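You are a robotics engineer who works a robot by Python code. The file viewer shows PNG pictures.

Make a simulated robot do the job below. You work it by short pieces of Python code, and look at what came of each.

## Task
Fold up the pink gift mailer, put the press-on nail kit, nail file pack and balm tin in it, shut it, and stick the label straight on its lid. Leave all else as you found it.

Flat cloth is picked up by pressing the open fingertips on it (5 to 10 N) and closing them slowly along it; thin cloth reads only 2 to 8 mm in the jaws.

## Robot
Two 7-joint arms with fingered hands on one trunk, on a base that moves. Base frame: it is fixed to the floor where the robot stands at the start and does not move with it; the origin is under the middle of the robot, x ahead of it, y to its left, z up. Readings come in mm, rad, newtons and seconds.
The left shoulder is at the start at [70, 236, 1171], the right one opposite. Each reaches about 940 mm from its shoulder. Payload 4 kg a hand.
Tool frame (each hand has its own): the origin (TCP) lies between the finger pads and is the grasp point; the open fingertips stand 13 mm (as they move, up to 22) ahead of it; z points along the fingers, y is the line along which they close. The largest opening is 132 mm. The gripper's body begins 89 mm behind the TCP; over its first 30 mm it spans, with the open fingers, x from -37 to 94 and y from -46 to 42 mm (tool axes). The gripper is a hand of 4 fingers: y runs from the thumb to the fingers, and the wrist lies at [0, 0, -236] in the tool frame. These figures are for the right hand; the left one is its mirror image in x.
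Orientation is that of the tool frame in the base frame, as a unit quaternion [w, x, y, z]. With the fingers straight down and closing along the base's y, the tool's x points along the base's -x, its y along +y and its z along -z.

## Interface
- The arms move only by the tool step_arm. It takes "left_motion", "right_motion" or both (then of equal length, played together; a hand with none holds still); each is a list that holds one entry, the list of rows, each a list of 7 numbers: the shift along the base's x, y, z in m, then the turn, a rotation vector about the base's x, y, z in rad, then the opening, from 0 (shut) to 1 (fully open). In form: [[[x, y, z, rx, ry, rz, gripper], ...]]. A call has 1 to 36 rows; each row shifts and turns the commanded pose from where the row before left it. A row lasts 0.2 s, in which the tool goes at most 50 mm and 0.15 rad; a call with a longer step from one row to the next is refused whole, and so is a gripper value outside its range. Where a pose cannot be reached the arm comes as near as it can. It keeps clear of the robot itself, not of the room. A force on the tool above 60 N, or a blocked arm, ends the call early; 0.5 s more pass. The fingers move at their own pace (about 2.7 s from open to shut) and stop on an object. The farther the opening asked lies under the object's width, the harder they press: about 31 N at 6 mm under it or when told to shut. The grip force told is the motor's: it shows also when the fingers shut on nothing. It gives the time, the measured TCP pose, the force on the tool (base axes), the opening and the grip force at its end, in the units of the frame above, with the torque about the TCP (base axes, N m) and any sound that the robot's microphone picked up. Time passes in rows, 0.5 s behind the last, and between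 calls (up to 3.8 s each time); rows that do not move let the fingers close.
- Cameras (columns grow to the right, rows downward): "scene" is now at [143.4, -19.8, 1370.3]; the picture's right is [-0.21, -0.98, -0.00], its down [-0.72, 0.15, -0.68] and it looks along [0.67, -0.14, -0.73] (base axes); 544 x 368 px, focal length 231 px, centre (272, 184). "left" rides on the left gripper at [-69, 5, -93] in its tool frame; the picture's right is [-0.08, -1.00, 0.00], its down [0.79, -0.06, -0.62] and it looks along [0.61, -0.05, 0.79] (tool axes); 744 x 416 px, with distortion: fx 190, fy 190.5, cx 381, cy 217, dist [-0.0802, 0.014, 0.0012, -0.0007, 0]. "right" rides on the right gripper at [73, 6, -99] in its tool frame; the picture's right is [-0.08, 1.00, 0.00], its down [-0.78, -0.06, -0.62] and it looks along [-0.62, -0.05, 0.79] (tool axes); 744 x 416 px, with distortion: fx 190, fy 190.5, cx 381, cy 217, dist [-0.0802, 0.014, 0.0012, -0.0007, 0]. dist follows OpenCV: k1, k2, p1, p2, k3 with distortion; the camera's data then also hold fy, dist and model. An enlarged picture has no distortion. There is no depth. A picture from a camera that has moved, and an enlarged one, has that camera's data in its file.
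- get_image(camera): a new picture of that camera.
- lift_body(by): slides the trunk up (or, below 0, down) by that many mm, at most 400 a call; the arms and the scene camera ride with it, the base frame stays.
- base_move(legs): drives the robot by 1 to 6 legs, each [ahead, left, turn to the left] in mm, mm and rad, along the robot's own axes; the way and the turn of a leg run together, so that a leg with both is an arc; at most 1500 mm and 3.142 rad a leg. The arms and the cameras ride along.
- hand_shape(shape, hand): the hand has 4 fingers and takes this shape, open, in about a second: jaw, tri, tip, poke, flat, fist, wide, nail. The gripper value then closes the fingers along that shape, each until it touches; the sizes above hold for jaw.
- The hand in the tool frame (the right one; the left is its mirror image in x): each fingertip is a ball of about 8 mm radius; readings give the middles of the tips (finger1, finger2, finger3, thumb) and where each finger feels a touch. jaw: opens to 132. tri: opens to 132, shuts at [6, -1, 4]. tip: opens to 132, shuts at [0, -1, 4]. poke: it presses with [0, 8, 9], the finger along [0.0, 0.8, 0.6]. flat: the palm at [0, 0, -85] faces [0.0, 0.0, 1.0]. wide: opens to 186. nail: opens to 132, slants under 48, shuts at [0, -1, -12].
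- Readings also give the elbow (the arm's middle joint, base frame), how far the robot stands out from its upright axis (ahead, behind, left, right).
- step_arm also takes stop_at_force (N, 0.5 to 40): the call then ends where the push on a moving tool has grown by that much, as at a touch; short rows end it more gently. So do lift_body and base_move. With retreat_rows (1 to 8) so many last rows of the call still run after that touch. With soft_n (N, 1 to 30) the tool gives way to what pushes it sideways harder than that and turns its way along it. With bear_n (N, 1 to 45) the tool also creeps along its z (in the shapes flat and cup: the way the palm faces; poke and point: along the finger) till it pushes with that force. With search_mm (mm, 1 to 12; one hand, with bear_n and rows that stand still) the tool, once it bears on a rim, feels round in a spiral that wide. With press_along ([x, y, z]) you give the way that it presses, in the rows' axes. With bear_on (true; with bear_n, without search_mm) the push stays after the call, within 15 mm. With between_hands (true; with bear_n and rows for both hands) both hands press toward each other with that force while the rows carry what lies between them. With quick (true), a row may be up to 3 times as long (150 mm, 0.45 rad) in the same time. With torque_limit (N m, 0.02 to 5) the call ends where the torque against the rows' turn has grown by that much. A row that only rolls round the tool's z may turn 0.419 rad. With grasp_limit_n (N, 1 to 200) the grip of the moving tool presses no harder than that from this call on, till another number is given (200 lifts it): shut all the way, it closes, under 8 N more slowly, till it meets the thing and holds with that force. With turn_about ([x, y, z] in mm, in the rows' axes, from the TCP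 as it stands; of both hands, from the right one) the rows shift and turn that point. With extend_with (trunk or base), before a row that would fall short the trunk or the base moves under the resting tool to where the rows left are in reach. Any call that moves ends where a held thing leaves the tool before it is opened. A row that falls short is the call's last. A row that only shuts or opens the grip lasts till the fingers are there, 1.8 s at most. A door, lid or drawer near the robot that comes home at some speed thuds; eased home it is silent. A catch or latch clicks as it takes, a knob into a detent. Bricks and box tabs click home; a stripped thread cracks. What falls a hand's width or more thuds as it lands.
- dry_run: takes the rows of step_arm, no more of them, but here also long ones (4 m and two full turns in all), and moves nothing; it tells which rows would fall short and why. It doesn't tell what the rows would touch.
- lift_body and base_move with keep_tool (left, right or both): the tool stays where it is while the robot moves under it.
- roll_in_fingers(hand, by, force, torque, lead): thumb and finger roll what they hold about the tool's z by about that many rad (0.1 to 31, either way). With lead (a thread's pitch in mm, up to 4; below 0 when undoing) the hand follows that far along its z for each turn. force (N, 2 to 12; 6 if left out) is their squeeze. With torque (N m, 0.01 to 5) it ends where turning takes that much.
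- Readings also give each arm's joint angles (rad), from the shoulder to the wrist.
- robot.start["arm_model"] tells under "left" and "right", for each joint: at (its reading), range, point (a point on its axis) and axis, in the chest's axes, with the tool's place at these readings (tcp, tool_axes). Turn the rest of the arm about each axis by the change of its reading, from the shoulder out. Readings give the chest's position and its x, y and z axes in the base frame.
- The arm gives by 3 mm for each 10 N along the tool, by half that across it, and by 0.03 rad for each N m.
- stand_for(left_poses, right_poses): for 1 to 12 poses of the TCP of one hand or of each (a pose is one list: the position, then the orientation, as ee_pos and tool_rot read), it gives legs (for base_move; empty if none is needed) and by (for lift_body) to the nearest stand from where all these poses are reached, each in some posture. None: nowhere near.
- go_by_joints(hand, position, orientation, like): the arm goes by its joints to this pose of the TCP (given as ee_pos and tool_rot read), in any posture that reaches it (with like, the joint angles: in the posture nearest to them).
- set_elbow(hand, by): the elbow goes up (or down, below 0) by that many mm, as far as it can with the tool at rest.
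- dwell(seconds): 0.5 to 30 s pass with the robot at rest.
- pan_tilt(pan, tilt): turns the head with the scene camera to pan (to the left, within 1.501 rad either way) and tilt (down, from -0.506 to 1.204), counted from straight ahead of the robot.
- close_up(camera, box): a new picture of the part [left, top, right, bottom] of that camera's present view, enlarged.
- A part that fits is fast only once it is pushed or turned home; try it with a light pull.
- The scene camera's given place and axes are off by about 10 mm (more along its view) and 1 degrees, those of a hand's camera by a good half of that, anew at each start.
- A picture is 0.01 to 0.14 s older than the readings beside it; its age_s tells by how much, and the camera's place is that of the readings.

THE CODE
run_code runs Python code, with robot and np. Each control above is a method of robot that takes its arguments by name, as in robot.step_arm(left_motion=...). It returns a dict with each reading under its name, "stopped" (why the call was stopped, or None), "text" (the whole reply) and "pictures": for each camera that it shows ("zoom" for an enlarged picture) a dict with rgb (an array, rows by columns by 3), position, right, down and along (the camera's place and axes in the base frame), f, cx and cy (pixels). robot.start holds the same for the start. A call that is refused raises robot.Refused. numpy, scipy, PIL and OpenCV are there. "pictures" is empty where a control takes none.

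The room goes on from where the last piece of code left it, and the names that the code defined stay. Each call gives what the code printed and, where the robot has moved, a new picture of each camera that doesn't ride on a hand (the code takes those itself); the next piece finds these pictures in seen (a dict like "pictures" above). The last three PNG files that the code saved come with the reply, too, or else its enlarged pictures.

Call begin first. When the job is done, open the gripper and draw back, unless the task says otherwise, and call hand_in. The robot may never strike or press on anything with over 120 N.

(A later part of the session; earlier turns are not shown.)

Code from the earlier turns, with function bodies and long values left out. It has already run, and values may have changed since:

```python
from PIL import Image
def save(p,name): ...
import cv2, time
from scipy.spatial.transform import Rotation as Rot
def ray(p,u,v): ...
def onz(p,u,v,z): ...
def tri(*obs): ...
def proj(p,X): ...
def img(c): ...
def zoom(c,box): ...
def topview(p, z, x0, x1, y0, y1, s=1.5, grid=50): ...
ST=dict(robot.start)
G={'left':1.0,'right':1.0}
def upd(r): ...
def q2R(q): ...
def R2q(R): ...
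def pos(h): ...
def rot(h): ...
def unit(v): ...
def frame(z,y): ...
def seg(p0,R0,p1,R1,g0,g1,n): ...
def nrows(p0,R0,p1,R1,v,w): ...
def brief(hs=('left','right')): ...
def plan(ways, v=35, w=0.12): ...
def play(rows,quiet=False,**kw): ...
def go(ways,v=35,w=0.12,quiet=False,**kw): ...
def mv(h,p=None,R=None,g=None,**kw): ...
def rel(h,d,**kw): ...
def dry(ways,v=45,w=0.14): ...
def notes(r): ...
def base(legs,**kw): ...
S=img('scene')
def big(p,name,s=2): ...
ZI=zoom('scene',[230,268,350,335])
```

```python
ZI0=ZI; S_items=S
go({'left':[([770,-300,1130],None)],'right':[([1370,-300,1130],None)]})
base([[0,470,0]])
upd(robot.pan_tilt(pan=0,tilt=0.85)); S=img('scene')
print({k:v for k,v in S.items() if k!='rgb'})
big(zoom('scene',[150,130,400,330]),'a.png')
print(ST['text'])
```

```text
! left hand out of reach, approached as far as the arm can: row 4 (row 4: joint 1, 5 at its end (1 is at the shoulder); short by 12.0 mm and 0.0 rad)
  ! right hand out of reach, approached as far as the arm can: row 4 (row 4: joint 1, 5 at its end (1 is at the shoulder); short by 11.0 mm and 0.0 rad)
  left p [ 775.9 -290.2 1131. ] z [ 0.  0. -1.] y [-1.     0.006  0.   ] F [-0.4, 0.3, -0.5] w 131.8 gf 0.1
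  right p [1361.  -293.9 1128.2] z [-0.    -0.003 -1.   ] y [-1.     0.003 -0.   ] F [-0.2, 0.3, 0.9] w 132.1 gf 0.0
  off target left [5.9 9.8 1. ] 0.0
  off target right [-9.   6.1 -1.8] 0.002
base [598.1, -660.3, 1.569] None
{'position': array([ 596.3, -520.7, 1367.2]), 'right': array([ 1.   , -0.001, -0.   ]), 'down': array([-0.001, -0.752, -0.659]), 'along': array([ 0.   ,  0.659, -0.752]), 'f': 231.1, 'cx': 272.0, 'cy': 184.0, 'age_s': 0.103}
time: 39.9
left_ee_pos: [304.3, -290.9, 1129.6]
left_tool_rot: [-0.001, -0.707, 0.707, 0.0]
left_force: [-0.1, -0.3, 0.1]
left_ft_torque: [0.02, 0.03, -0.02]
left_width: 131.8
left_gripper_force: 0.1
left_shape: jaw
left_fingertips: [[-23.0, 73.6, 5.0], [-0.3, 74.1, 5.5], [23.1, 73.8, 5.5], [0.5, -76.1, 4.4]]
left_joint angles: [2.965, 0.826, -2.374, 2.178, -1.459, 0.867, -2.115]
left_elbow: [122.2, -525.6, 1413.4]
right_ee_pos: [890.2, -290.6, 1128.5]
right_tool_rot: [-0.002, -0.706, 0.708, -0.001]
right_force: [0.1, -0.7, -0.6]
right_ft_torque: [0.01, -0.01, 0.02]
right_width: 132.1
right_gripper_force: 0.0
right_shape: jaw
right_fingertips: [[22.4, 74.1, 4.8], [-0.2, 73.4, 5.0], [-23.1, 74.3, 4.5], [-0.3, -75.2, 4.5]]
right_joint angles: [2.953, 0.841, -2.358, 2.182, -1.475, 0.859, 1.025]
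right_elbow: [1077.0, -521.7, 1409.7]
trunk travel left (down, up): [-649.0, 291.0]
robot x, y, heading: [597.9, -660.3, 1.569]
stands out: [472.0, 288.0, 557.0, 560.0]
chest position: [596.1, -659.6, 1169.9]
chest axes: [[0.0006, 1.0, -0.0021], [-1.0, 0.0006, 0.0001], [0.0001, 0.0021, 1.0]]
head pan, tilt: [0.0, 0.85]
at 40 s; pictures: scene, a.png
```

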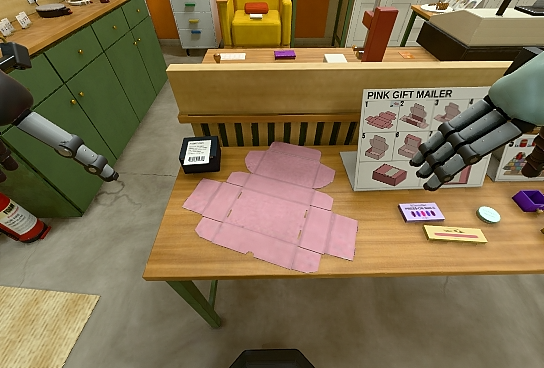

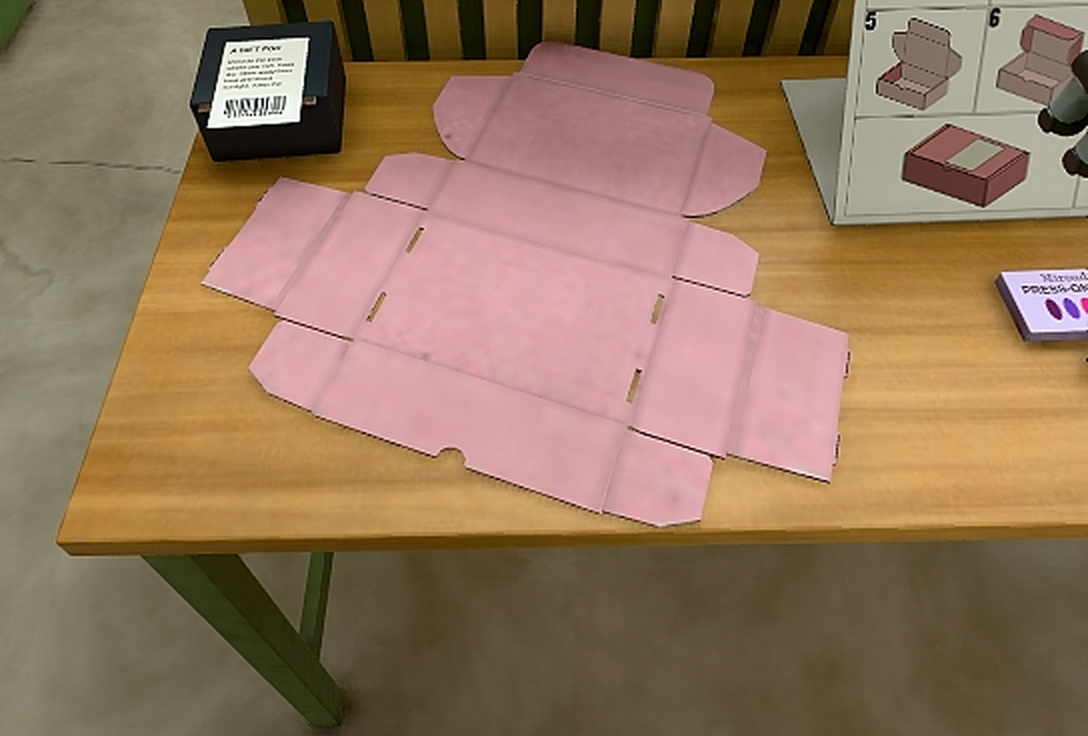

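```python
RD=frame([0,0,-1],[-1,0,0])
mv('right',[700,-150,1050],RD)
tiles=[]
def handzoom(h,half=150,off=(0,0,-50)):
    S=img('scene'); c=pos(h)+rot(h)@np.array(off,float); uv=proj(S,c)[0]; d=np.linalg.norm(c-S['position']); k=half/d*S['f']
    return zoom('scene',[max(0,uv[0]-k*1.48),max(0,uv[1]-k),min(544,uv[0]+k*1.48),min(368,uv[1]+k)])
def shape(h,s):
    r=upd(robot.hand_shape(shape=s,hand=h)); G[h]=1.0; notes(r); print(h,s,ST[h+'_fingertips'],ST[h+'_width'],pos(h)); return r
def grip(h,g,n=1,**kw):
    r=play({h:[[0,0,0,0,0,0,float(g)]]*n},quiet=True,**kw); print(h,'grip',g,ST[h+'_fingertips'],'w',ST[h+'_width'],'gf',ST[h+'_gripper_force']); return r
def tile(ps,name,cols=2):
    ims=[p['rgb'] if isinstance(p,dict) else p for p in ps]
    H=max(i.shape[0] for i in ims);W=max(i.shape[1] for i in ims)
    rows=(len(ims)+cols-1)//cols; out=np.zeros((H*rows,W*cols,3),np.uint8)
    for k,i in enumerate(ims): out[(k//cols)*H:(k//cols)*H+i.shape[0],(k%cols)*W:(k%cols)*W+i.shape[1]]=i
    Image.fromarray(out).save(name)
upd(robot.pan_tilt(pan=-0.2,tilt=0.7))
for s in ['poke','flat','fist','wide']:
    shape('right',s); tiles.append(handzoom('right',110))
tile(tiles,'a.png'); tiles=[]
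shape('right','nail'); grip('right',0.3,3); tiles.append(handzoom('right',110)); grip('right',0,3); tiles.append(handzoom('right',110))
shape('right','tip'); grip('right',0,3); tiles.append(handzoom('right',110))
shape('right','jaw'); grip('right',0,3); tiles.append(handzoom('right',110))
tile(tiles,'b.png')
```

```text
right p [ 699.7 -152.8 1049.2] z [-0.001 -0.004 -1.   ] y [-1.     0.     0.001] F [-0.8, -0.1, 0.3] w 132.1 gf 0.1
right poke [[23.2, 10.0, -30.1], [0.0, 9.9, -31.2], [-22.6, 9.2, -30.0], [-0.6, 1.8, 4.5]] 0.0 [ 699.7 -152.4 1049.6]
right flat [[22.5, 9.1, 13.0], [0.1, 29.6, 16.2], [-22.9, 9.1, 13.4], [-0.3, 18.9, 2.7]] 126.0 [ 699.7 -152.4 1049.5]
right fist [[23.2, -40.7, -98.0], [0.7, 0.5, 8.3], [-22.7, -39.6, -101.6], [0.3, -8.7, 3.3]] 0.0 [ 699.7 -152.4 1049.7]
right wide [[22.9, 79.2, 3.1], [0.0, 71.7, 6.0], [-22.6, 77.8, 3.5], [0.6, -96.4, -10.8]] 159.9 [ 699.7 -152.4 1049.4]
right nail [[23.2, 103.2, -12.5], [0.0, 75.0, 4.5], [-23.1, 103.0, -13.3], [0.9, -77.0, 3.1]] 131.5 [ 699.7 -152.4 1049.5]
right grip 0.3 [[22.7, 100.6, -10.7], [0.0, 28.4, -9.4], [-22.3, 97.1, -7.1], [0.1, -29.6, -11.7]] w 38.2 gf 0.1
right grip 0 [[22.3, 93.5, -4.0], [-0.4, 2.6, -12.0], [-23.5, 95.7, -6.0], [-0.2, -8.3, -13.9]] w 0.0 gf 31.0
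right tip [[22.3, 99.1, -8.8], [-0.4, 68.1, 7.3], [-23.2, 101.7, -12.2], [-0.4, -70.6, 5.3]] 129.7 [ 699.7 -152.4 1049.5]
right grip 0 [[22.7, 97.6, -8.1], [0.2, 2.7, 5.5], [-23.3, 100.3, -10.1], [0.6, -7.8, 3.4]] w 0.0 gf 31.3
right jaw [[22.9, 74.7, 5.0], [0.2, 63.5, 8.8], [-22.4, 74.8, 5.6], [-0.2, -68.8, 5.6]] 131.9 [ 699.7 -152.4 1049.5]
right grip 0 [[22.8, 3.3, 4.7], [0.0, 6.0, 6.0], [-23.5, 2.6, 4.3], [0.1, -7.8, 4.2]] w 0.0 gf 26.9
at 69 s; pictures: scene, a.png, b.png
```

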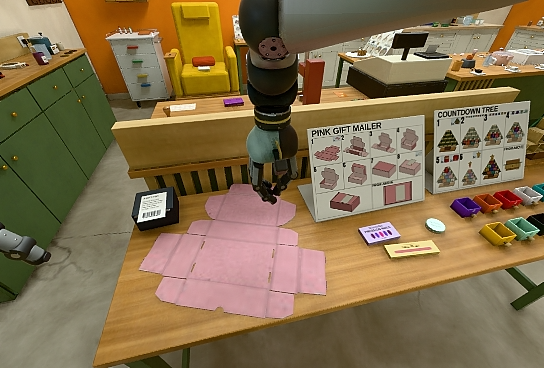

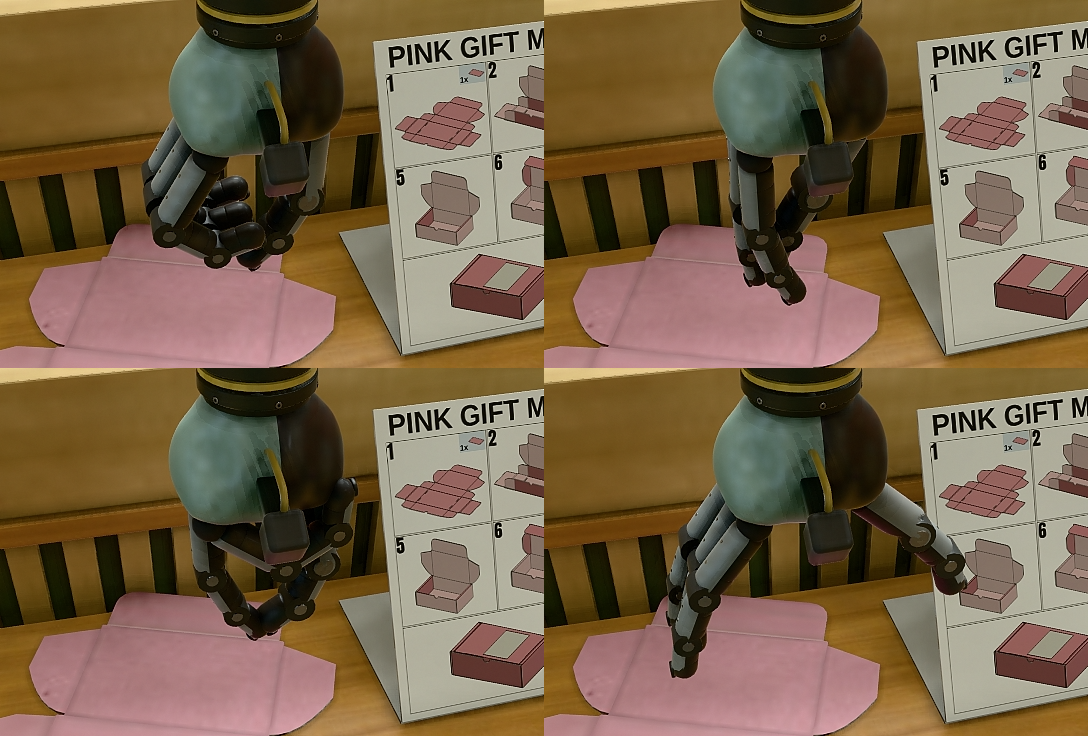

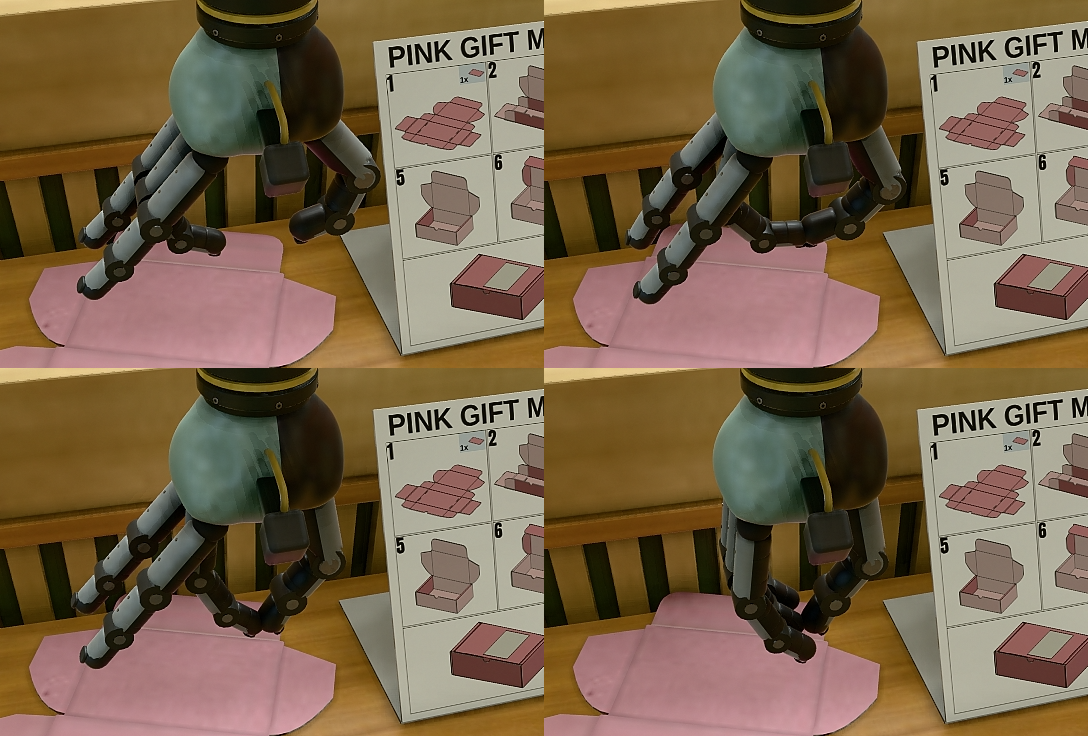

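```python
grip('right',0.3,3); grip('right',0.03,3)
mv('right',[925,-220,830],RD)
def touch(h,d,f=3,step=2,**kw):
    d=np.array(d,float); n=int(np.ceil(np.linalg.norm(d)/step))
    r=play({h:[[*(d/n/1000),0,0,0,G[h]]]*n},stop_at_force=f,**kw); return r
def tips(h): return pos(h)+np.array(ST[h+'_fingertips'])@rot(h).T
r=touch('right',[0,0,-60],3); print(tips('right')); print(r['text'])
upd(robot.dwell(seconds=0.5)); brief(['right']); print(tips('right'))
```

```text
right grip 0.3 [[22.4, 28.0, 5.3], [-0.3, 27.9, 5.1], [-22.6, 29.3, 6.1], [-0.7, -29.0, 3.1]] w 39.3 gf 0.1
right grip 0.03 [[22.6, 9.8, 4.7], [0.4, 10.1, 5.6], [-23.4, 9.1, 5.3], [-0.1, -11.2, 3.2]] w 4.7 gf 0.0
  right p [ 925.  -218.3  830.6] z [-0.     0.006 -1.   ] y [-1.   -0.01 -0.  ] F [-1.1, 0.6, 0.9] w 4.2 gf 0.0
  ! stopped in row 20 (right hand): the force on the tool changed by as much as was asked; the commanded pose now lies on the row's line, as far along as the tool got
  STOPPED stopped in row 20 (right hand): the force on the tool changed by as much as was asked; the commanded pose now lies on the row's line, as far along as the tool got
  right p [ 923.8 -219.1  795.8] z [-0.     0.006 -1.   ] y [-1.   -0.01 -0.  ] F [0.6, -1.0, 1.1] w 4.6 gf 0.1
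[[ 914.224 -241.769  790.972]
 [ 913.704 -219.568  790.198]
 [ 913.776 -196.47   790.928]
 [ 934.998 -218.871  792.601]]
time: 80.2
left_ee_pos: [305.0, -289.8, 1128.9]
left_tool_rot: [-0.001, -0.707, 0.707, 0.0]
left_force: [-0.5, 0.4, -0.1]
left_ft_torque: [-0.03, -0.01, 0.01]
left_width: 131.8
left_gripper_force: 0.0
left_shape: jaw
left_fingertips: [[-23.0, 73.6, 5.0], [-0.3, 74.1, 5.5], [23.1, 73.8, 5.5], [0.5, -76.1, 4.4]]
left_joint angles: [2.969, 0.824, -2.374, 2.178, -1.463, 0.871, -2.117]
left_elbow: [121.7, -525.0, 1412.6]
right_ee_pos: [923.8, -219.1, 795.8]
right_tool_rot: [-0.002, 0.711, -0.704, -0.002]
right_force: [0.6, -1.0, 1.1]
right_ft_torque: [0.0, -0.02, 0.0]
right_width: 4.6
right_gripper_force: 0.1
right_shape: jaw
right_fingertips: [[22.6, 9.8, 4.7], [0.4, 10.1, 5.6], [-22.7, 9.8, 5.0], [-0.1, -11.2, 3.2]]
right_joint angles: [1.909, 1.035, -2.217, 2.047, -1.178, -0.01, 0.946]
right_elbow: [1120.5, -396.5, 1217.4]
right joints allow a turn about the tool's z of: [2.094, -4.014]
trunk travel left (down, up): [-648.0, 292.0]
robot x, y, heading: [597.9, -660.3, 1.569]
stands out: [498.0, 288.0, 556.0, 603.0]
chest position: [596.6, -657.9, 1169.0]
chest axes: [[0.0006, 1.0, -0.0026], [-1.0, 0.0006, 0.0002], [0.0002, 0.0026, 1.0]]
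head pan, tilt: [-0.201, 0.698]
stopped in row 20 (right hand): the force on the tool changed by as much as was asked; the commanded pose now lies on the row's line, as far along as the tool got
  right p [ 924.6 -218.4  794.6] z [-0.     0.006 -1.   ] y [-1.   -0.01 -0.  ] F [-0.2, 0.3, -0.7] w 4.6 gf 0.1
[[ 915.024 -241.069  789.772]
 [ 914.504 -218.868  788.998]
 [ 914.576 -195.77   789.728]
 [ 935.798 -218.171  791.401]]
at 81 s; pictures: scene
```

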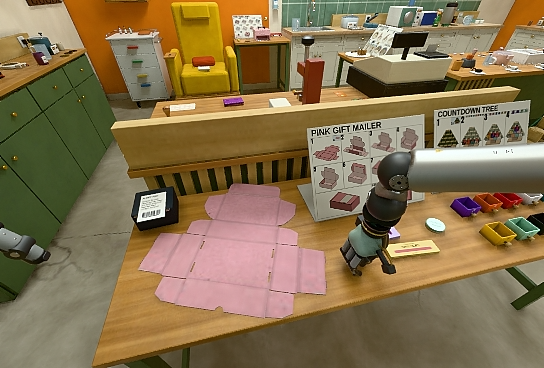

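```python
def step(h,d,n=1,still=2,**kw):
    d=np.array(d,float)/n/1000
    return play({h:[[*map(float,d),0,0,0,G[h]]]*n+[[0,0,0,0,0,0,G[h]]]*still},**kw)
for i in range(4):
    step('right',[0,0,-1],quiet=True,still=3); print(pos('right'),ST['right_force'],tips('right')[:,2],[ (k,v) for k,v in ST.items() if 'touch' in k])
rel('right',[0,0,150])
grip('right',1.0,3)
```

```text
! right_touch: [[26.0, 7.3, 14.0], [2.6, 8.9, 14.2], [-20.4, 8.9, 15.2], -]
[ 924.3 -218.4  794.3] [0.3, 1.1, 2.0] [789.472 788.698 789.428 791.101] [('right_touch', [[26.0, 7.3, 14.0], [2.6, 8.9, 14.2], [-20.4, 8.9, 15.2], None])]
  ! right_touch: [-, [2.1, 8.0, 13.7], [-18.6, 9.1, 15.2], -]
[ 924.3 -218.5  794.2] [0.6, 1.4, 2.1] [789.372 788.598 789.328 791.001] [('right_touch', [None, [2.1, 8.0, 13.7], [-18.6, 9.1, 15.2], None])]
  ! right_touch: [-, -, -, [1.7, -13.5, 14.8]]
[ 924.2 -218.6  794.4] [0.6, -0.8, 8.2] [789.545 788.769 789.5   790.831] [('right_touch', [None, None, None, [1.7, -13.5, 14.8]])]
  ! right_touch: [[24.0, 7.5, 13.5], -, -, [1.7, -14.6, 15.1]]
[ 924.2 -218.8  795.7] [0.5, -0.7, 9.2] [790.799 790.054 790.818 792.956] [('right_touch', [[24.0, 7.5, 13.5], None, None, [1.7, -14.6, 15.1]])]
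  right p [ 923.9 -218.9  939.8] z [ 0.001  0.004 -1.   ] y [-1.    -0.008 -0.001] F [0.3, 1.3, -0.7] w 4.1 gf 0.0
  off target right [-0.3 -0.1 -5.9] 0.004
right grip 1.0 [[23.0, 73.6, 5.0], [-0.3, 73.8, 5.5], [-22.7, 74.3, 4.8], [-0.4, -75.6, 4.4]] w 132.2 gf 0.2
at 89 s; pictures: scene
```

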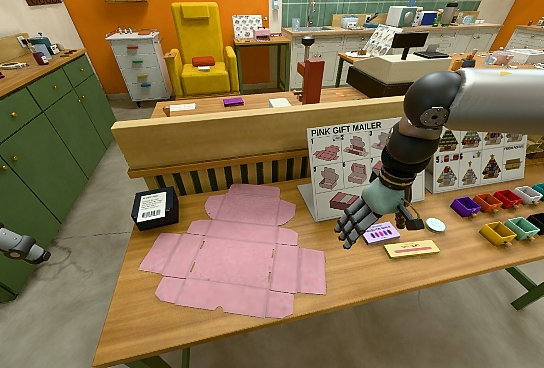

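```python
TZ=780.0
CMD={}
def sync(*hs):
    for h in hs or ('left','right'): CMD[h]=(pos(h),rot(h))
sync()
def plan(ways,v=35,w=0.12):
    cur={h:(CMD[h][0],CMD[h][1],G[h]) for h in ways}; rows={h:[] for h in ways}
    for i in range(len(list(ways.values())[0])):
        tg={}
        for h in ways:
            t=tuple(ways[h][i])+(None,)*(3-len(ways[h][i]))
            tg[h]=tuple(cur[h][k] if t[k] is None else (np.array(t[k],float) if k<2 else t[k]) for k in range(3))
        n=max(nrows(cur[h][0],cur[h][1],tg[h][0],tg[h][1],v,w) for h in ways)
        for h in ways:
            rows[h]+=seg(cur[h][0],cur[h][1],tg[h][0],tg[h][1],cur[h][2],tg[h][2],n); cur[h]=tg[h]
    return rows,cur
def play(rows,quiet=False,**kw):
    N=len(list(rows.values())[0]); r=None
    for i in range(0,N,36):
        for h in rows:
            if h+'_touch' in ST: del ST[h+'_touch']
        r=upd(robot.step_arm(**{h+'_motion':[rows[h][i:i+36]] for h in rows},**kw))
        for h in rows:
            G[h]=rows[h][i:i+36][-1][6]
            p,R=CMD[h]
            for w in rows[h][i:i+36]: p=p+np.array(w[:3])*1000; R=Rot.from_rotvec(w[3:6]).as_matrix()@R
            CMD[h]=(p,R)
            if r['stopped'] or 'out of reach' in r['text'] or 'bear_n' in kw or 'soft_n' in kw: sync(h)
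        notes(r)
        if r['stopped']: print('  STOPPED'); break
        if 'out of reach' in r['text']: break
    if not quiet: brief(list(rows))
    return r
def rel(h,d,**kw): return mv(h,CMD[h][0]+np.array(d,float),**kw)
def base(legs,**kw):
    r=upd(robot.base_move(legs=legs,**kw)); notes(r); print('base',ST['robot x, y, heading'],r['stopped']); sync(); return r
def lift(by,**kw):
    r=upd(robot.lift_body(by=by,**kw)); notes(r); print('chest',ST['chest position'],r['stopped']); sync(); return r
def Rz(a): return Rot.from_rotvec([0,0,np.radians(a)]).as_matrix()
def Rx(a): return Rot.from_rotvec([np.radians(a),0,0]).as_matrix()
def Ry(a): return Rot.from_rotvec([0,np.radians(a),0]).as_matrix()
def look(c,X,half):
    S=img(c); uv=proj(S,X)[0]; d=np.linalg.norm(np.array(X)-S['position']); k=half/d*S['f']; H,W=S['rgb'].shape[:2]; a=W/H
    return zoom(c,[max(0,uv[0]-k*a),max(0,uv[1]-k),min(W,uv[0]+k*a),min(H,uv[1]+k)])
LD=frame([0,0,-1],[1,0,0])
CAL=[]
BC=[600,-80,781]
mv('right',[950,-280,1000],RD)
for pan,tilt in [(0,0.85),(0.5,0.7),(-0.5,0.7),(0,0.5),(0.1,1.15)]:
    upd(robot.pan_tilt(pan=pan,tilt=tilt)); CAL.append(('scene',look('scene',BC,210)))
upd(robot.pan_tilt(pan=0,tilt=0.85))
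for p,R in [([600,-200,980],RD),([720,-120,960],Rz(70)@RD),([520,-130,960],Rz(-60)@RD),([640,-150,1000],Rx(-25)@RD)]:
    mv('right',p,R); CAL.append(('right',img('right')))
mv('right',[950,-280,1000],RD)
mv('left',[330,-220,1050],Rz(90)@rot('left')); mv('left',[400,-220,1000],LD)
for p,R in [([600,-200,980],LD),([480,-120,960],Rz(-70)@LD),([680,-130,960],Rz(60)@LD),([560,-150,1000],Rx(-25)@LD)]:
    mv('left',p,R); CAL.append(('left',img('left')))
mv('left',[260,-280,1000],LD)
tile([topview(p,781.5,300,900,-320,240,0.6,0) for c,p in CAL],'a.png',4)
```

```text
right p [ 948.7 -281.7 1000.7] z [-0.001  0.007 -1.   ] y [-1.     0.001  0.001] F [-0.4, -0.3, 0.4] w 132.2 gf 0.0
  right p [ 602.  -200.2  980.9] z [ 0.003  0.003 -1.   ] y [-1.     0.    -0.003] F [-0.6, -0.6, 0.6] w 132.2 gf 0.1
  right p [ 719.3 -117.9  962.5] z [ 0.002 -0.    -1.   ] y [-0.347 -0.938 -0.   ] F [-0.6, -1.3, 0.3] w 132.2 gf 0.1
  right p [ 520.5 -129.8  962.6] z [-0.001 -0.002 -1.   ] y [-0.493  0.87  -0.001] F [0.4, -0.7, 0.0] w 132.2 gf 0.1
  right p [ 641.6 -149.9 1000.5] z [ 0.002 -0.423 -0.906] y [-1.     0.002 -0.003] F [0.1, 0.0, -0.5] w 132.2 gf 0.0
  right p [ 951.9 -280.  1001.4] z [ 0.003 -0.    -1.   ] y [-1.     0.004 -0.003] F [0.6, 0.1, 0.7] w 132.2 gf 0.1
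  left p [ 330.5 -218.9 1049.9] z [ 0.002 -0.002 -1.   ] y [-0.004 -1.     0.002] F [0.0, -0.8, 0.1] w 131.8 gf 0.1
  left p [ 400.7 -220.2  999.3] z [-0.004 -0.004 -1.   ] y [ 1.     0.001 -0.004] F [0.0, -0.8, 0.8] w 131.8 gf 0.2
  left p [ 598.6 -199.9  978.3] z [-0.004 -0.004 -1.   ] y [ 1.    -0.    -0.004] F [-0.8, -0.3, 0.7] w 131.8 gf 0.2
  left p [ 479.6 -120.7  960.3] z [-0.002 -0.002 -1.   ] y [ 0.339 -0.941  0.002] F [0.5, -0.4, 0.1] w 131.8 gf 0.0
  left p [ 678.7 -129.8  960.1] z [ 0.001 -0.002 -1.   ] y [ 0.497  0.868 -0.001] F [0.0, 0.5, 0.0] w 131.8 gf 0.2
  left p [ 558.8 -149.1 1001.8] z [-0.    -0.424 -0.906] y [ 1.     0.005 -0.003] F [-0.2, -0.8, -0.6] w 131.8 gf 0.0
  left p [ 259.  -277.6 1001.9] z [-0.003 -0.003 -1.   ] y [ 1.     0.001 -0.003] F [-0.2, 0.5, -0.2] w 131.8 gf 0.1
at 134 s; pictures: scene, a.png
```

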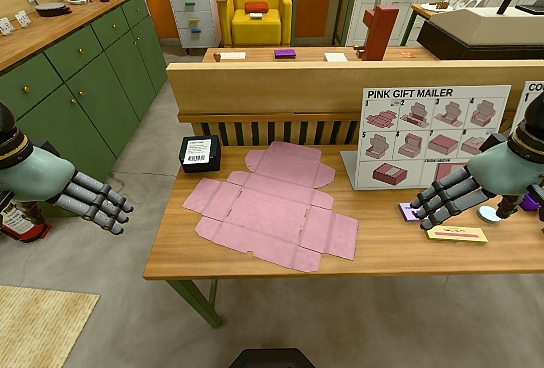

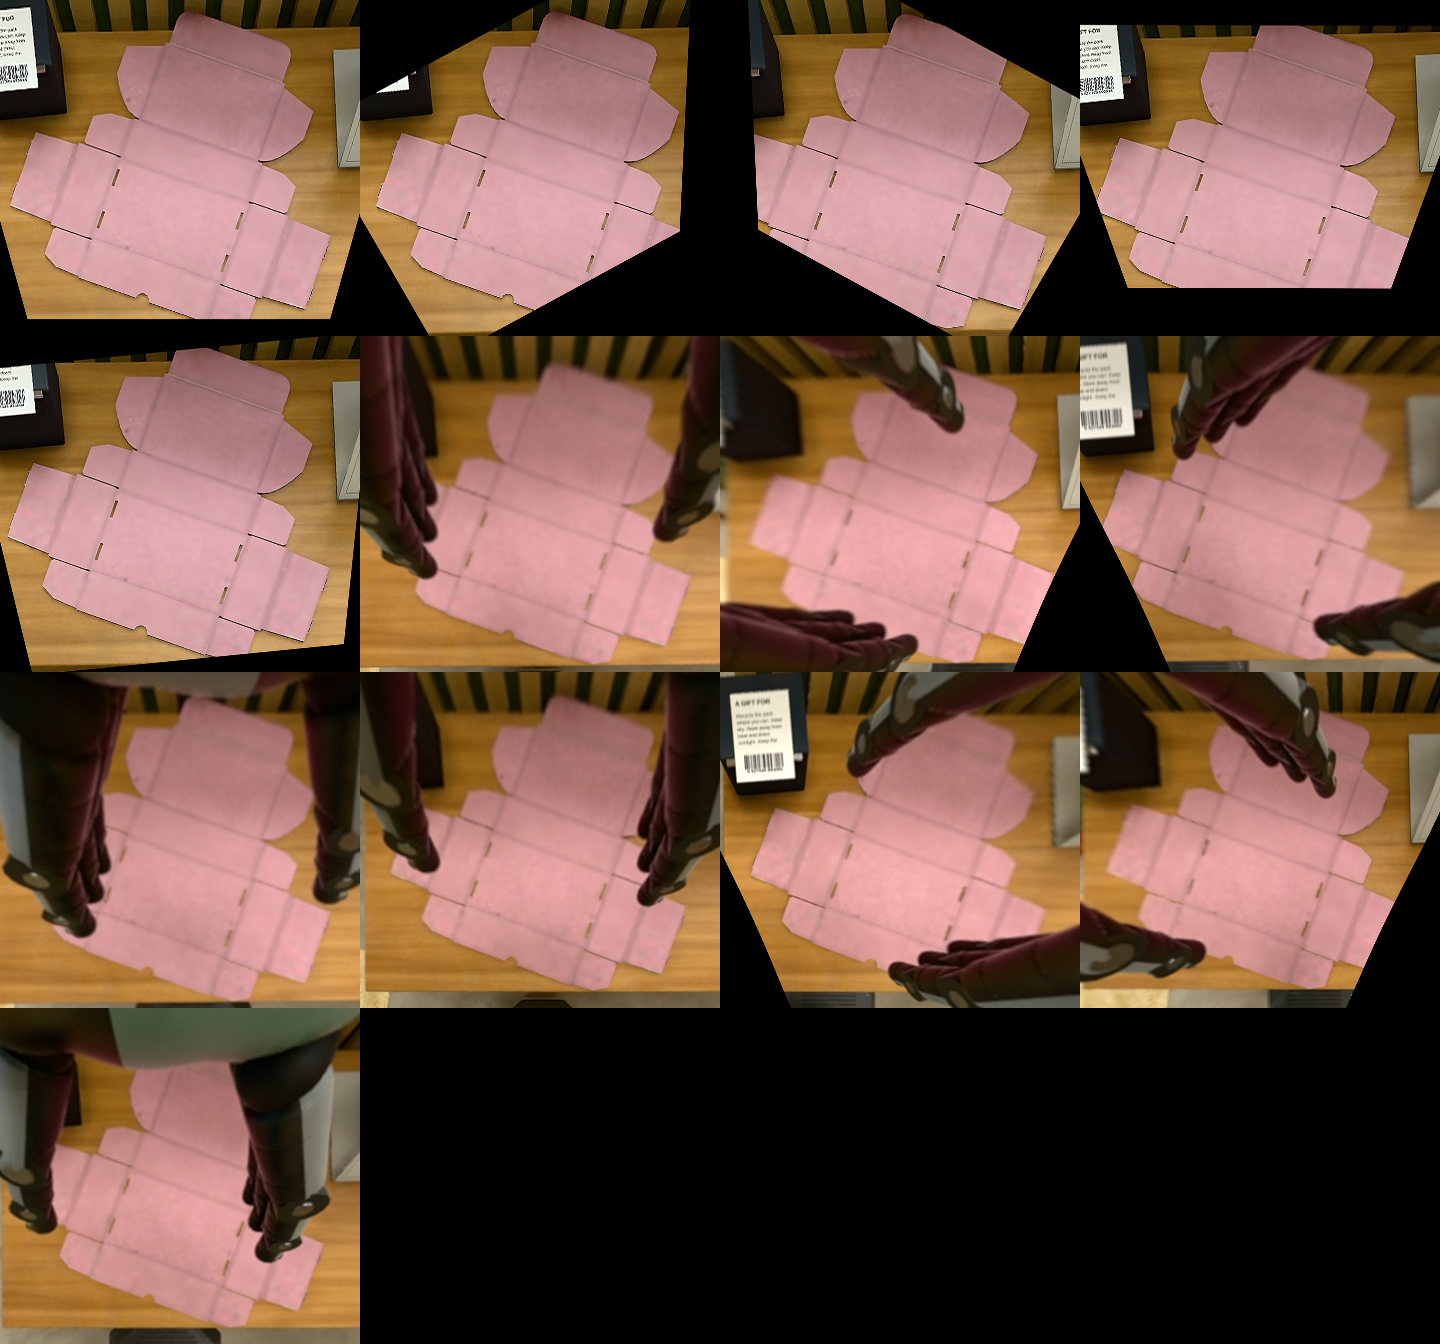

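```python
from scipy.optimize import least_squares
ZB=781.5; s=2.0; X0,X1,Y0,Y1=300,900,-320,240
def pink(im):
    f=im.astype(np.float32)+5; return cv2.GaussianBlur(f[...,2]/f[...,0]*0+f[...,2]/255,(0,0),2.0)
TV=[topview(p,ZB,X0,X1,Y0,Y1,s,0) for c,p in CAL]
ref=pink(TV[0])
# features picked in tile 0 (0.6 px/mm)
fp=[(116,177),(101,220),(239,221),(225,263),(143,296),(36,133),(11,206),(329,235),(307,308),(46,256),(93,116),(295,187),(121,46),(312,114),(85,149),(289,213),(55,228),(260,162),(136,118),(256,298),(290,50)]
FW=[np.array([X0+u/0.6,Y1-v/0.6,ZB]) for u,v in fp]
obs=[]
hw=40
for j,P in enumerate(FW):
    u,v=int(round((P[0]-X0)*s)),int(round((Y1-P[1])*s)); P[0]=X0+u/s; P[1]=Y1-v/s
    if u<hw: continue
    T=ref[v-hw:v+hw+1,u-hw:u+hw+1]
    if (TV[0][v-hw:v+hw+1,u-hw:u+hw+1].sum(2)==0).any(): continue
    for i,(c,p) in enumerate(CAL):
        m=45; I=cv2.copyMakeBorder(pink(TV[i]),100,100,100,100,cv2.BORDER_CONSTANT,value=0)
        W=I[v+100-hw-m:v+100+hw+m+1,u+100-hw-m:u+100+hw+m+1]
        R_=cv2.matchTemplate(W,T,cv2.TM_CCOEFF_NORMED); _,mx,_,(a,b)=cv2.minMaxLoc(R_)
        if mx<0.88 or min(a,b)<1 or max(a,b)>2*m-1: continue
        if W[b:b+2*hw+1,a:a+2*hw+1].min()<0.03: continue
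        da=0.5*(R_[b,a-1]-R_[b,a+1])/(R_[b,a-1]-2*R_[b,a]+R_[b,a+1]); db=0.5*(R_[b-1,a]-R_[b+1,a])/(R_[b-1,a]-2*R_[b,a]+R_[b+1,a])
        Q=P+np.array([(a+da-m)/s,-(b+db-m)/s,0]); d=unit(Q-p['position'])
        obs.append((i,j,np.array([d@p['right'],d@p['down'],d@p['along']])))
print(len(obs),np.bincount([o[0] for o in obs]))
ci={'scene':0,'left':1,'right':2}
def camfix(p,e):
    A=np.stack([p['right'],p['down'],p['along']],1); U,_,Vt=np.linalg.svd(A); A=U@Vt
    return np.array(p['position'])+A@e[3:6], A@Rot.from_rotvec(e[:3]).as_matrix()
def res(x):
    E=x[:18].reshape(3,6); P=x[18:].reshape(-1,2); out=[]
    C=[camfix(p,E[ci[c]]) for c,p in CAL]
    for i,j,d in obs:
        o,A=C[i]; w=A@d; Q=o+w*(ZB-o[2])/w[2]; out+=list(Q[:2]-P[j])
    out+=list((E[:,:3]/0.02).ravel())+list((E[:,3:]/10).ravel())+list(1e-3*(P-np.array(FW)[:,:2]).ravel())
    return np.array(out)
x0=np.r_[np.zeros(18),np.array(FW)[:,:2].ravel()]
sol=least_squares(res,x0,loss='soft_l1',x_scale=np.r_[np.tile([.01]*3+[5]*3,3),np.ones(2*len(FW))*5])
E=sol.x[:18].reshape(3,6); print(np.degrees(E[:,:3]),E[:,3:]); rr=res(sol.x)[:2*len(obs)].reshape(-1,2)
for i in range(len(CAL)):
    k=[n for n,o in enumerate(obs) if o[0]==i]; print(i,CAL[i][0],len(k),rr[k].mean(0),rr[k].std(0))
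```

```text
149 [16 12 12 13 16 12  7 13 11  8  9 13  7]
[[ 0.098  0.595  0.775]
 [ 0.2   -0.18  -0.171]
 [-0.568 -0.175  0.43 ]] [[  4.004   3.821  17.214]
 [  4.621   0.53  -18.474]
 [ -0.851   2.378  -1.457]]
0 scene 16 [-0.078 -0.192] [0.269 0.277]
1 scene 12 [0.432 0.256] [0.205 0.296]
2 scene 12 [-0.507  0.072] [0.273 0.309]
3 scene 13 [-0.084  0.435] [0.235 0.205]
4 scene 16 [ 0.116 -0.129] [0.305 0.244]
5 right 12 [0.902 0.089] [0.956 1.869]
6 right 7 [-0.425 -0.141] [0.486 0.433]
7 right 13 [-0.251  0.773] [1.262 2.661]
8 right 11 [ 0.875 -0.331] [2.055 0.606]
9 left 8 [-1.505 -3.36 ] [5.633 6.915]
10 left 9 [ 0.221 -0.329] [0.447 0.4  ]
11 left 13 [-0.451  0.277] [0.519 0.447]
12 left 7 [-1.335 -0.324] [0.385 0.436]
at 134 s; pictures: none, as the robot has not moved
```

```python
obs=[o for o,e in zip(obs,rr) if np.linalg.norm(e)<2.0]
sol=least_squares(res,sol.x,loss='soft_l1',x_scale=np.r_[np.tile([.01]*3+[5]*3,3),np.ones(2*len(FW))*5])
E=sol.x[:18].reshape(3,6); print(np.degrees(E[:,:3]),E[:,3:]); rr=res(sol.x)[:2*len(obs)].reshape(-1,2); print(rr.std(0))
def fix(c,p):
    q=dict(p); o,A=camfix(p,E[ci[c]]); q['position']=o; q['right'],q['down'],q['along']=A.T; return q
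def img(c): return fix(c,robot.get_image(camera=c)['pictures'][c])
def zoom(c,box): return fix(c,robot.close_up(camera=c,box=[int(b) for b in box])['pictures']['zoom'])
def mark(p,pts,col=(0,255,0),r=None):
    im=p['rgb'].copy()
    for X in pts:
        uv=proj(p,X)[0]
        if np.abs(uv).max()>5000: continue
        if r: cv2.circle(im,(int(uv[0]),int(uv[1])),int(r*p['f']/((X-p['position'])@p['along'])),col,1)
        cv2.drawMarker(im,(int(round(uv[0])),int(round(uv[1]))),col,cv2.MARKER_CROSS,6,1)
    q=dict(p); q['rgb']=im; return q
upd(robot.dwell(seconds=0.5))
a=[mark(look('scene',pos(h),80),tips(h),r=8) for h in ('left','right')]
b=[mark(img(h),tips(h),r=8) for h in ('left','right')]
tile(a+b,'a.png')
Zt=look('scene',BC,230)
Image.fromarray(topview(Zt,ZB,270,900,-320,240,1.8)).save('b.png')
```

```text
[[ 0.104  0.573  0.781]
 [ 0.171 -0.203 -0.186]
 [-0.625 -0.083  0.465]] [[  4.297   3.859  17.183]
 [  4.812   0.247 -18.391]
 [ -1.501   2.089  -1.558]]
[0.599 0.584]
at 135 s; pictures: scene, a.png, b.png
```

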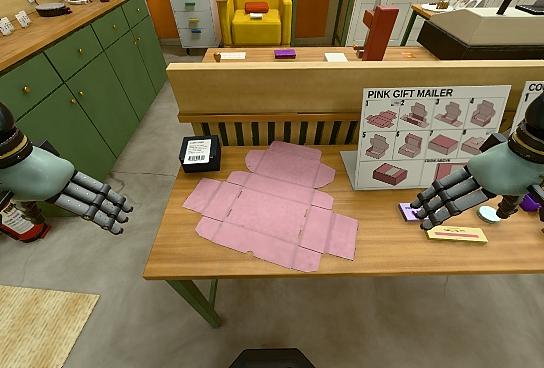

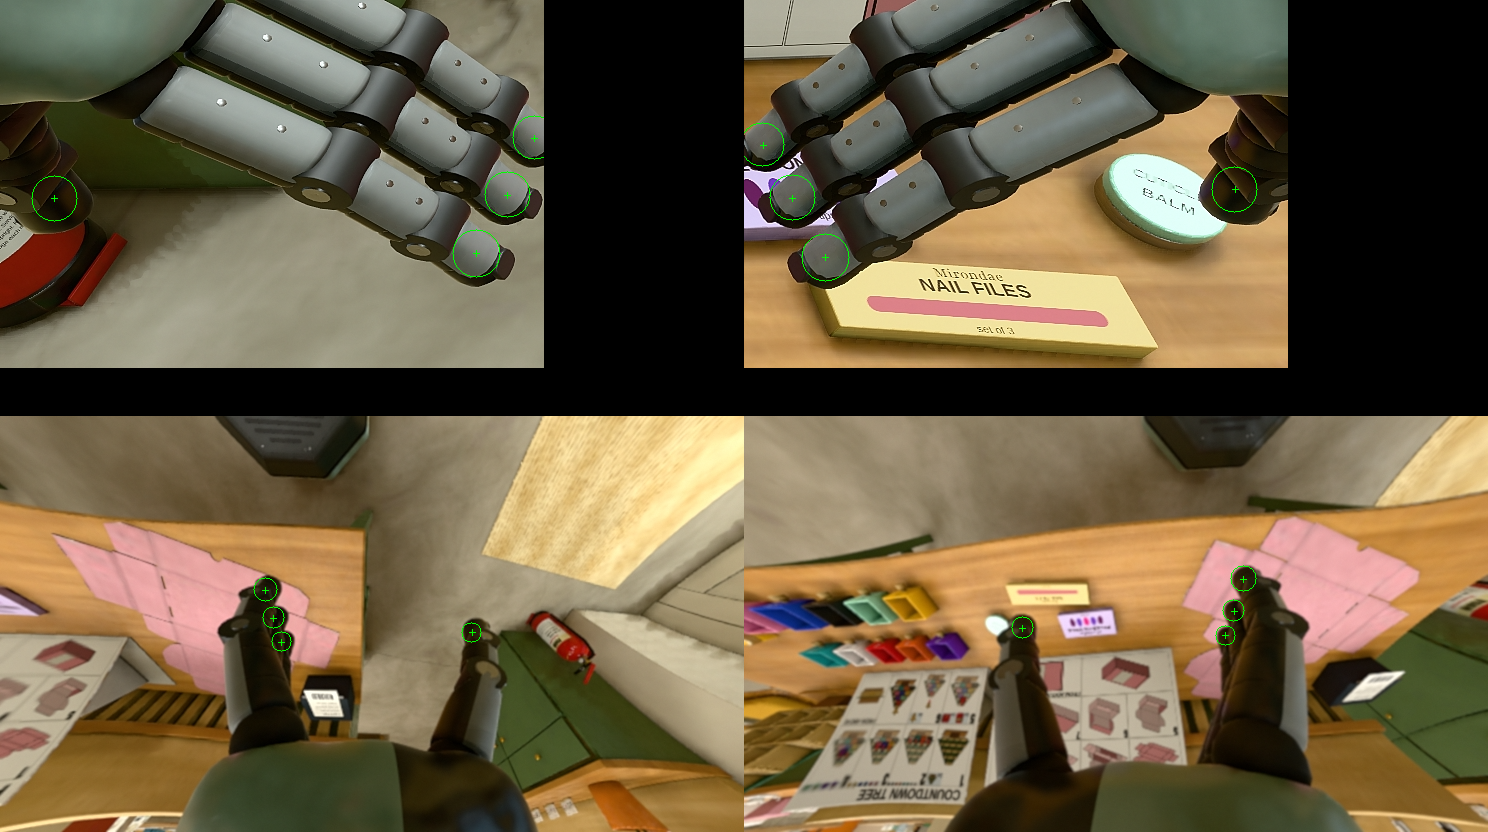

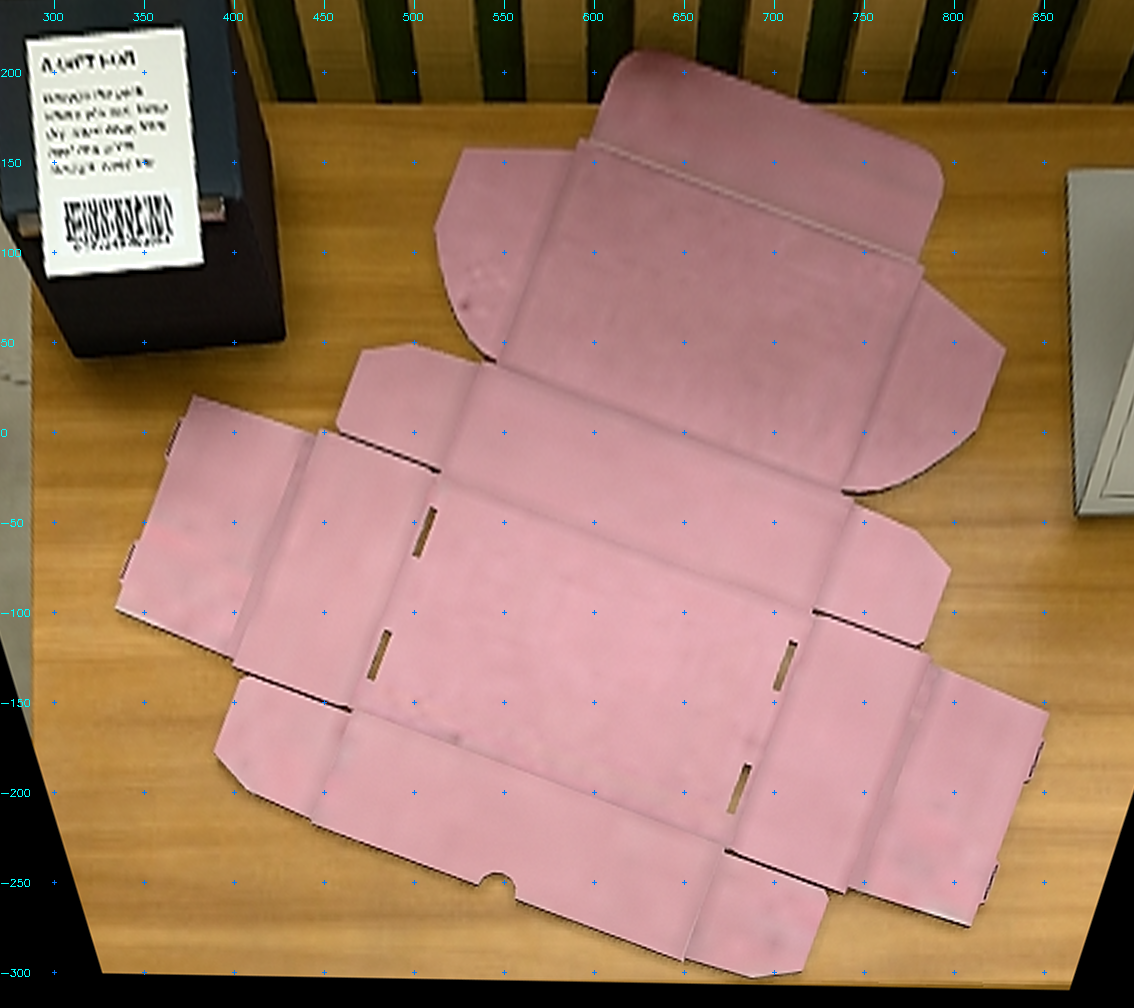

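```python
BOX=dict(c=np.array([593.5,-126.6]),a=-20.4)
def B(u,v,z=0): return np.r_[BOX['c'],TZ]+Rz(BOX['a'])@np.array([u,v,z],float)
def Bv(u,v,z=0): return Rz(BOX['a'])@np.array([u,v,z],float)
def toB(X): return (np.array(X,float)-np.r_[BOX['c'],TZ])@Rz(BOX['a'])
def boxview(p,z=1.5,u0=-280,u1=280,v0=-170,v1=360,s=2,grid=20):
    q=dict(p); Rb=Rz(BOX['a']); q['position']=toB(p['position'])
    for k in ('right','down','along'): q[k]=np.array(p[k])@Rb
    return topview(q,z,u0,u1,v0,v1,s,grid)
Image.fromarray(boxview(Zt)).save('a.png')
Image.fromarray(boxview(look('scene',B(170,0),110),1.5,60,280,-150,150,3.6)).save('b.png')
```

```text
at 135 s; pictures: a.png, b.png
```

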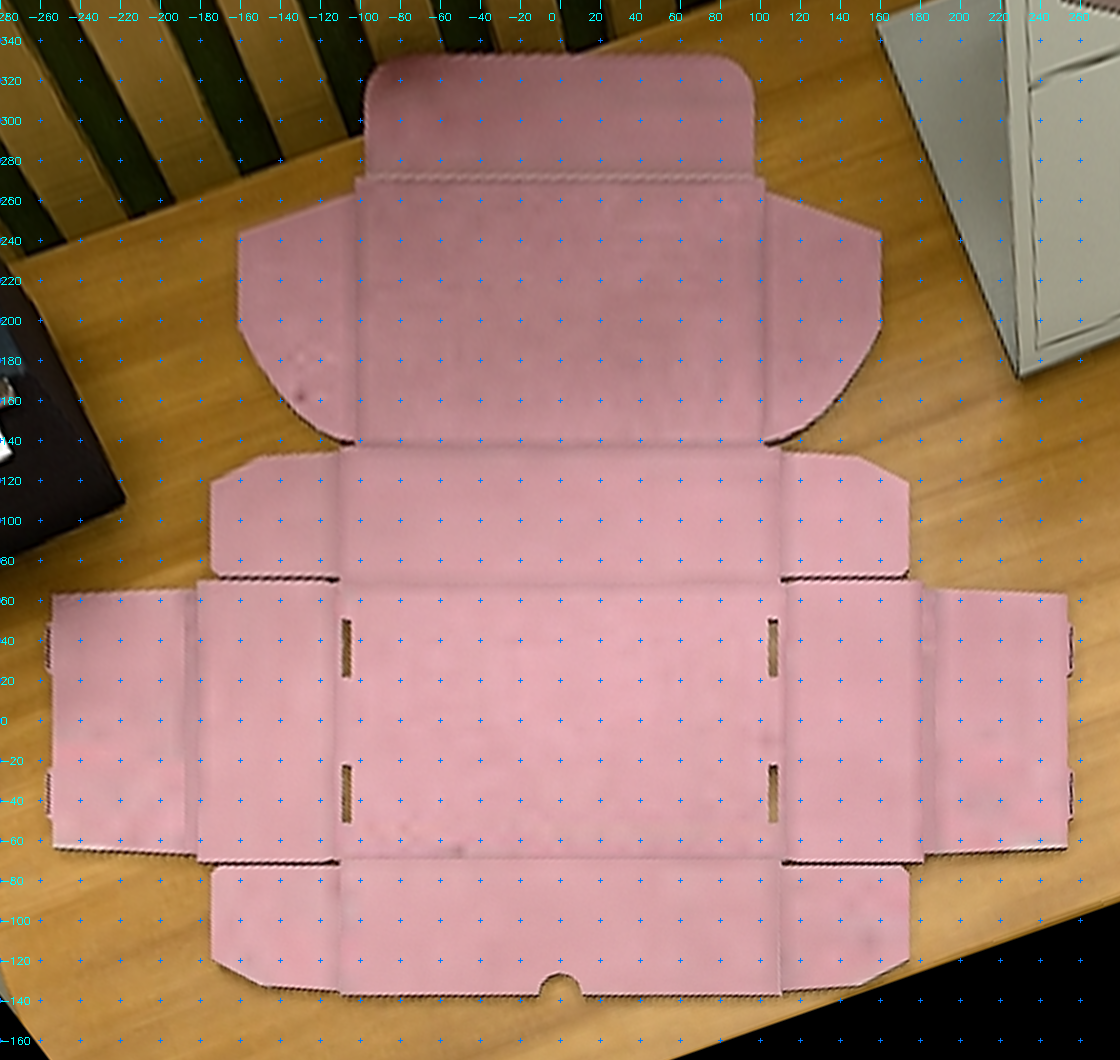

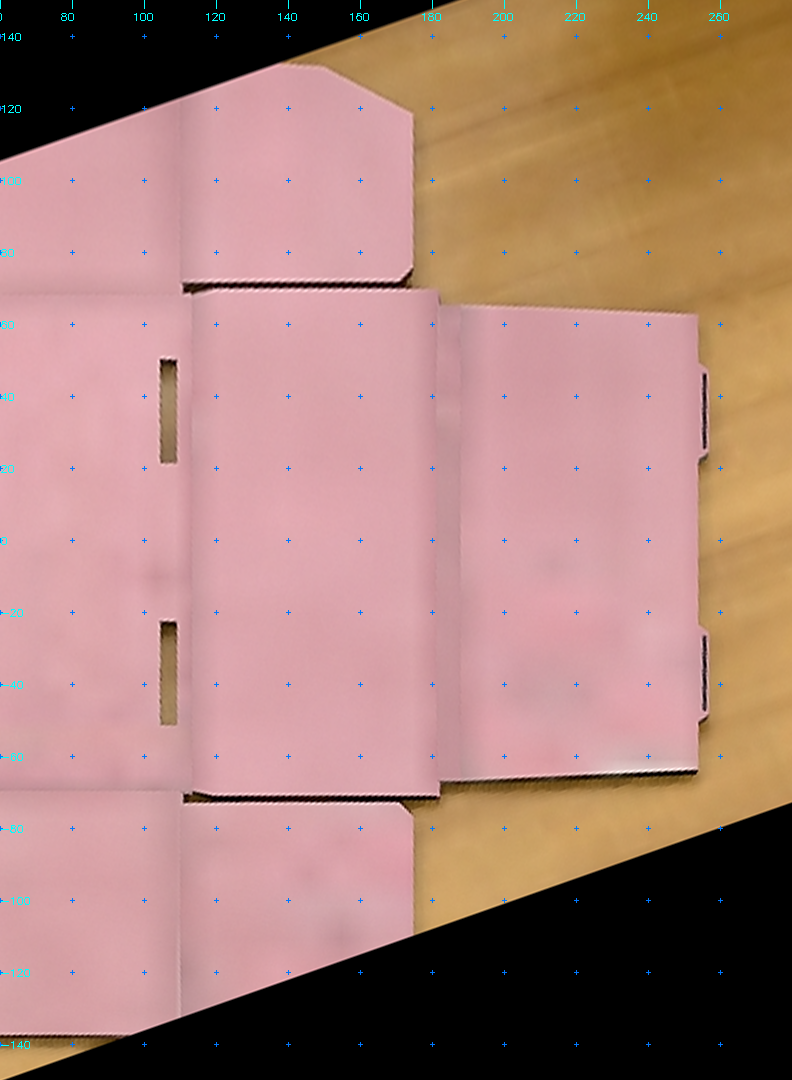

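```python
def toolview(h,x=30,y0=-110,y1=110,z0=-140,z1=30,s=2.5):
    R=rot(h);p0=pos(h); sg=1 if h=='right' else -1
    p=look('scene',p0+R@np.array([sg*x,(y0+y1)/2,(z0+z1)/2]),max(z1-z0,(y1-y0)/1.48)/2*1.05)
    # view axes: X=tool y, Y=-tool z
    M=np.stack([R[:,1],-R[:,2],R[:,0]],1)
    q=dict(p); q['position']=(p['position']-p0)@M
    for k in ('right','down','along'): q[k]=np.array(p[k])@M
    return topview(q,sg*x,y0,y1,-z1,-z0,s,20)
S=img('scene'); P=np.array([700,-200,1130.]); d=unit(S['position']-P)
ex=d; ey=unit(np.cross([0,0,-1],ex)); ey=ey if ey[0]<0 else -ey; ez=np.cross(ex,ey); Rv=np.stack([ex,ey,ez],1); print(Rv)
P=P+ez*40
mv('right',P,Rv); upd(robot.pan_tilt(pan=-0.3,tilt=0.6))
T=[]
for g in (1,0.6,0.3,0.03):
    grip('right',g,3); T.append(toolview('right',20))
tile(T,'a.png'); T=[]
shape('right','nail'); grip('right',0.34,3); T.append(toolview('right',5)); T.append(toolview('right',5,-55,55,-60,25,5))
shape('right','poke'); upd(robot.dwell(seconds=1.5)); T.append(toolview('right',10)); print(ST['right_fingertips'])
shape('right','flat'); upd(robot.dwell(seconds=1.5)); T.append(toolview('right',20)); print(ST['right_fingertips'])
tile(T,'b.png')
```

```text
[[-0.252 -0.953 -0.169]
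 [-0.791  0.304 -0.531]
 [ 0.558  0.    -0.83 ]]
  right p [ 692.9 -222.5 1097.6] z [-0.17  -0.528 -0.832] y [-0.951  0.31  -0.002] F [-0.1, -0.6, 0.9] w 132.2 gf 0.1
right grip 1 [[23.0, 73.6, 5.0], [-0.3, 73.8, 5.5], [-23.2, 73.6, 6.6], [-0.4, -75.6, 4.4]] w 132.2 gf 0.0
right grip 0.6 [[23.1, 46.9, 4.5], [-0.2, 46.5, 5.4], [-23.2, 46.7, 5.3], [0.2, -48.9, 3.6]] w 79.3 gf 0.1
right grip 0.3 [[23.9, 27.9, 5.1], [-0.4, 27.9, 6.7], [-23.0, 27.5, 5.7], [-0.4, -28.6, 2.8]] w 39.1 gf 0.0
right grip 0.03 [[23.0, 8.6, 5.0], [-0.4, 9.6, 5.2], [-22.9, 8.1, 4.1], [0.5, -9.2, 2.3]] w 4.0 gf 0.1
right nail [[22.5, 93.2, -4.0], [-0.4, 71.6, 5.9], [-23.1, 98.9, -9.3], [0.1, -71.0, 4.9]] 130.9 [ 691.7 -219.4 1097.7]
right grip 0.34 [[22.9, 101.7, -12.0], [-0.3, 30.1, -11.2], [-22.9, 101.4, -11.4], [0.0, -31.6, -12.0]] w 47.1 gf 0.1
right poke [[23.1, 9.0, -29.7], [-0.2, 10.2, -31.4], [-23.3, 8.7, -29.6], [-0.8, 3.2, 3.4]] 0.0 [ 691.7 -219.4 1097.7]
[[22.9, 10.2, -33.2], [-0.1, 11.2, -33.0], [-23.4, 11.0, -32.6], [-0.6, -0.3, 3.0]]
right flat [[23.6, 11.2, 14.3], [-0.8, 30.5, 16.5], [-23.1, 11.1, 14.1], [-0.3, 20.5, 2.1]] 125.8 [ 691.7 -219.4 1097.6]
[[23.1, 9.4, 14.0], [0.3, 30.0, 15.9], [-23.6, 9.0, 13.3], [-0.3, 20.5, 2.1]]
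at 154 s; pictures: scene, a.png, b.png
```

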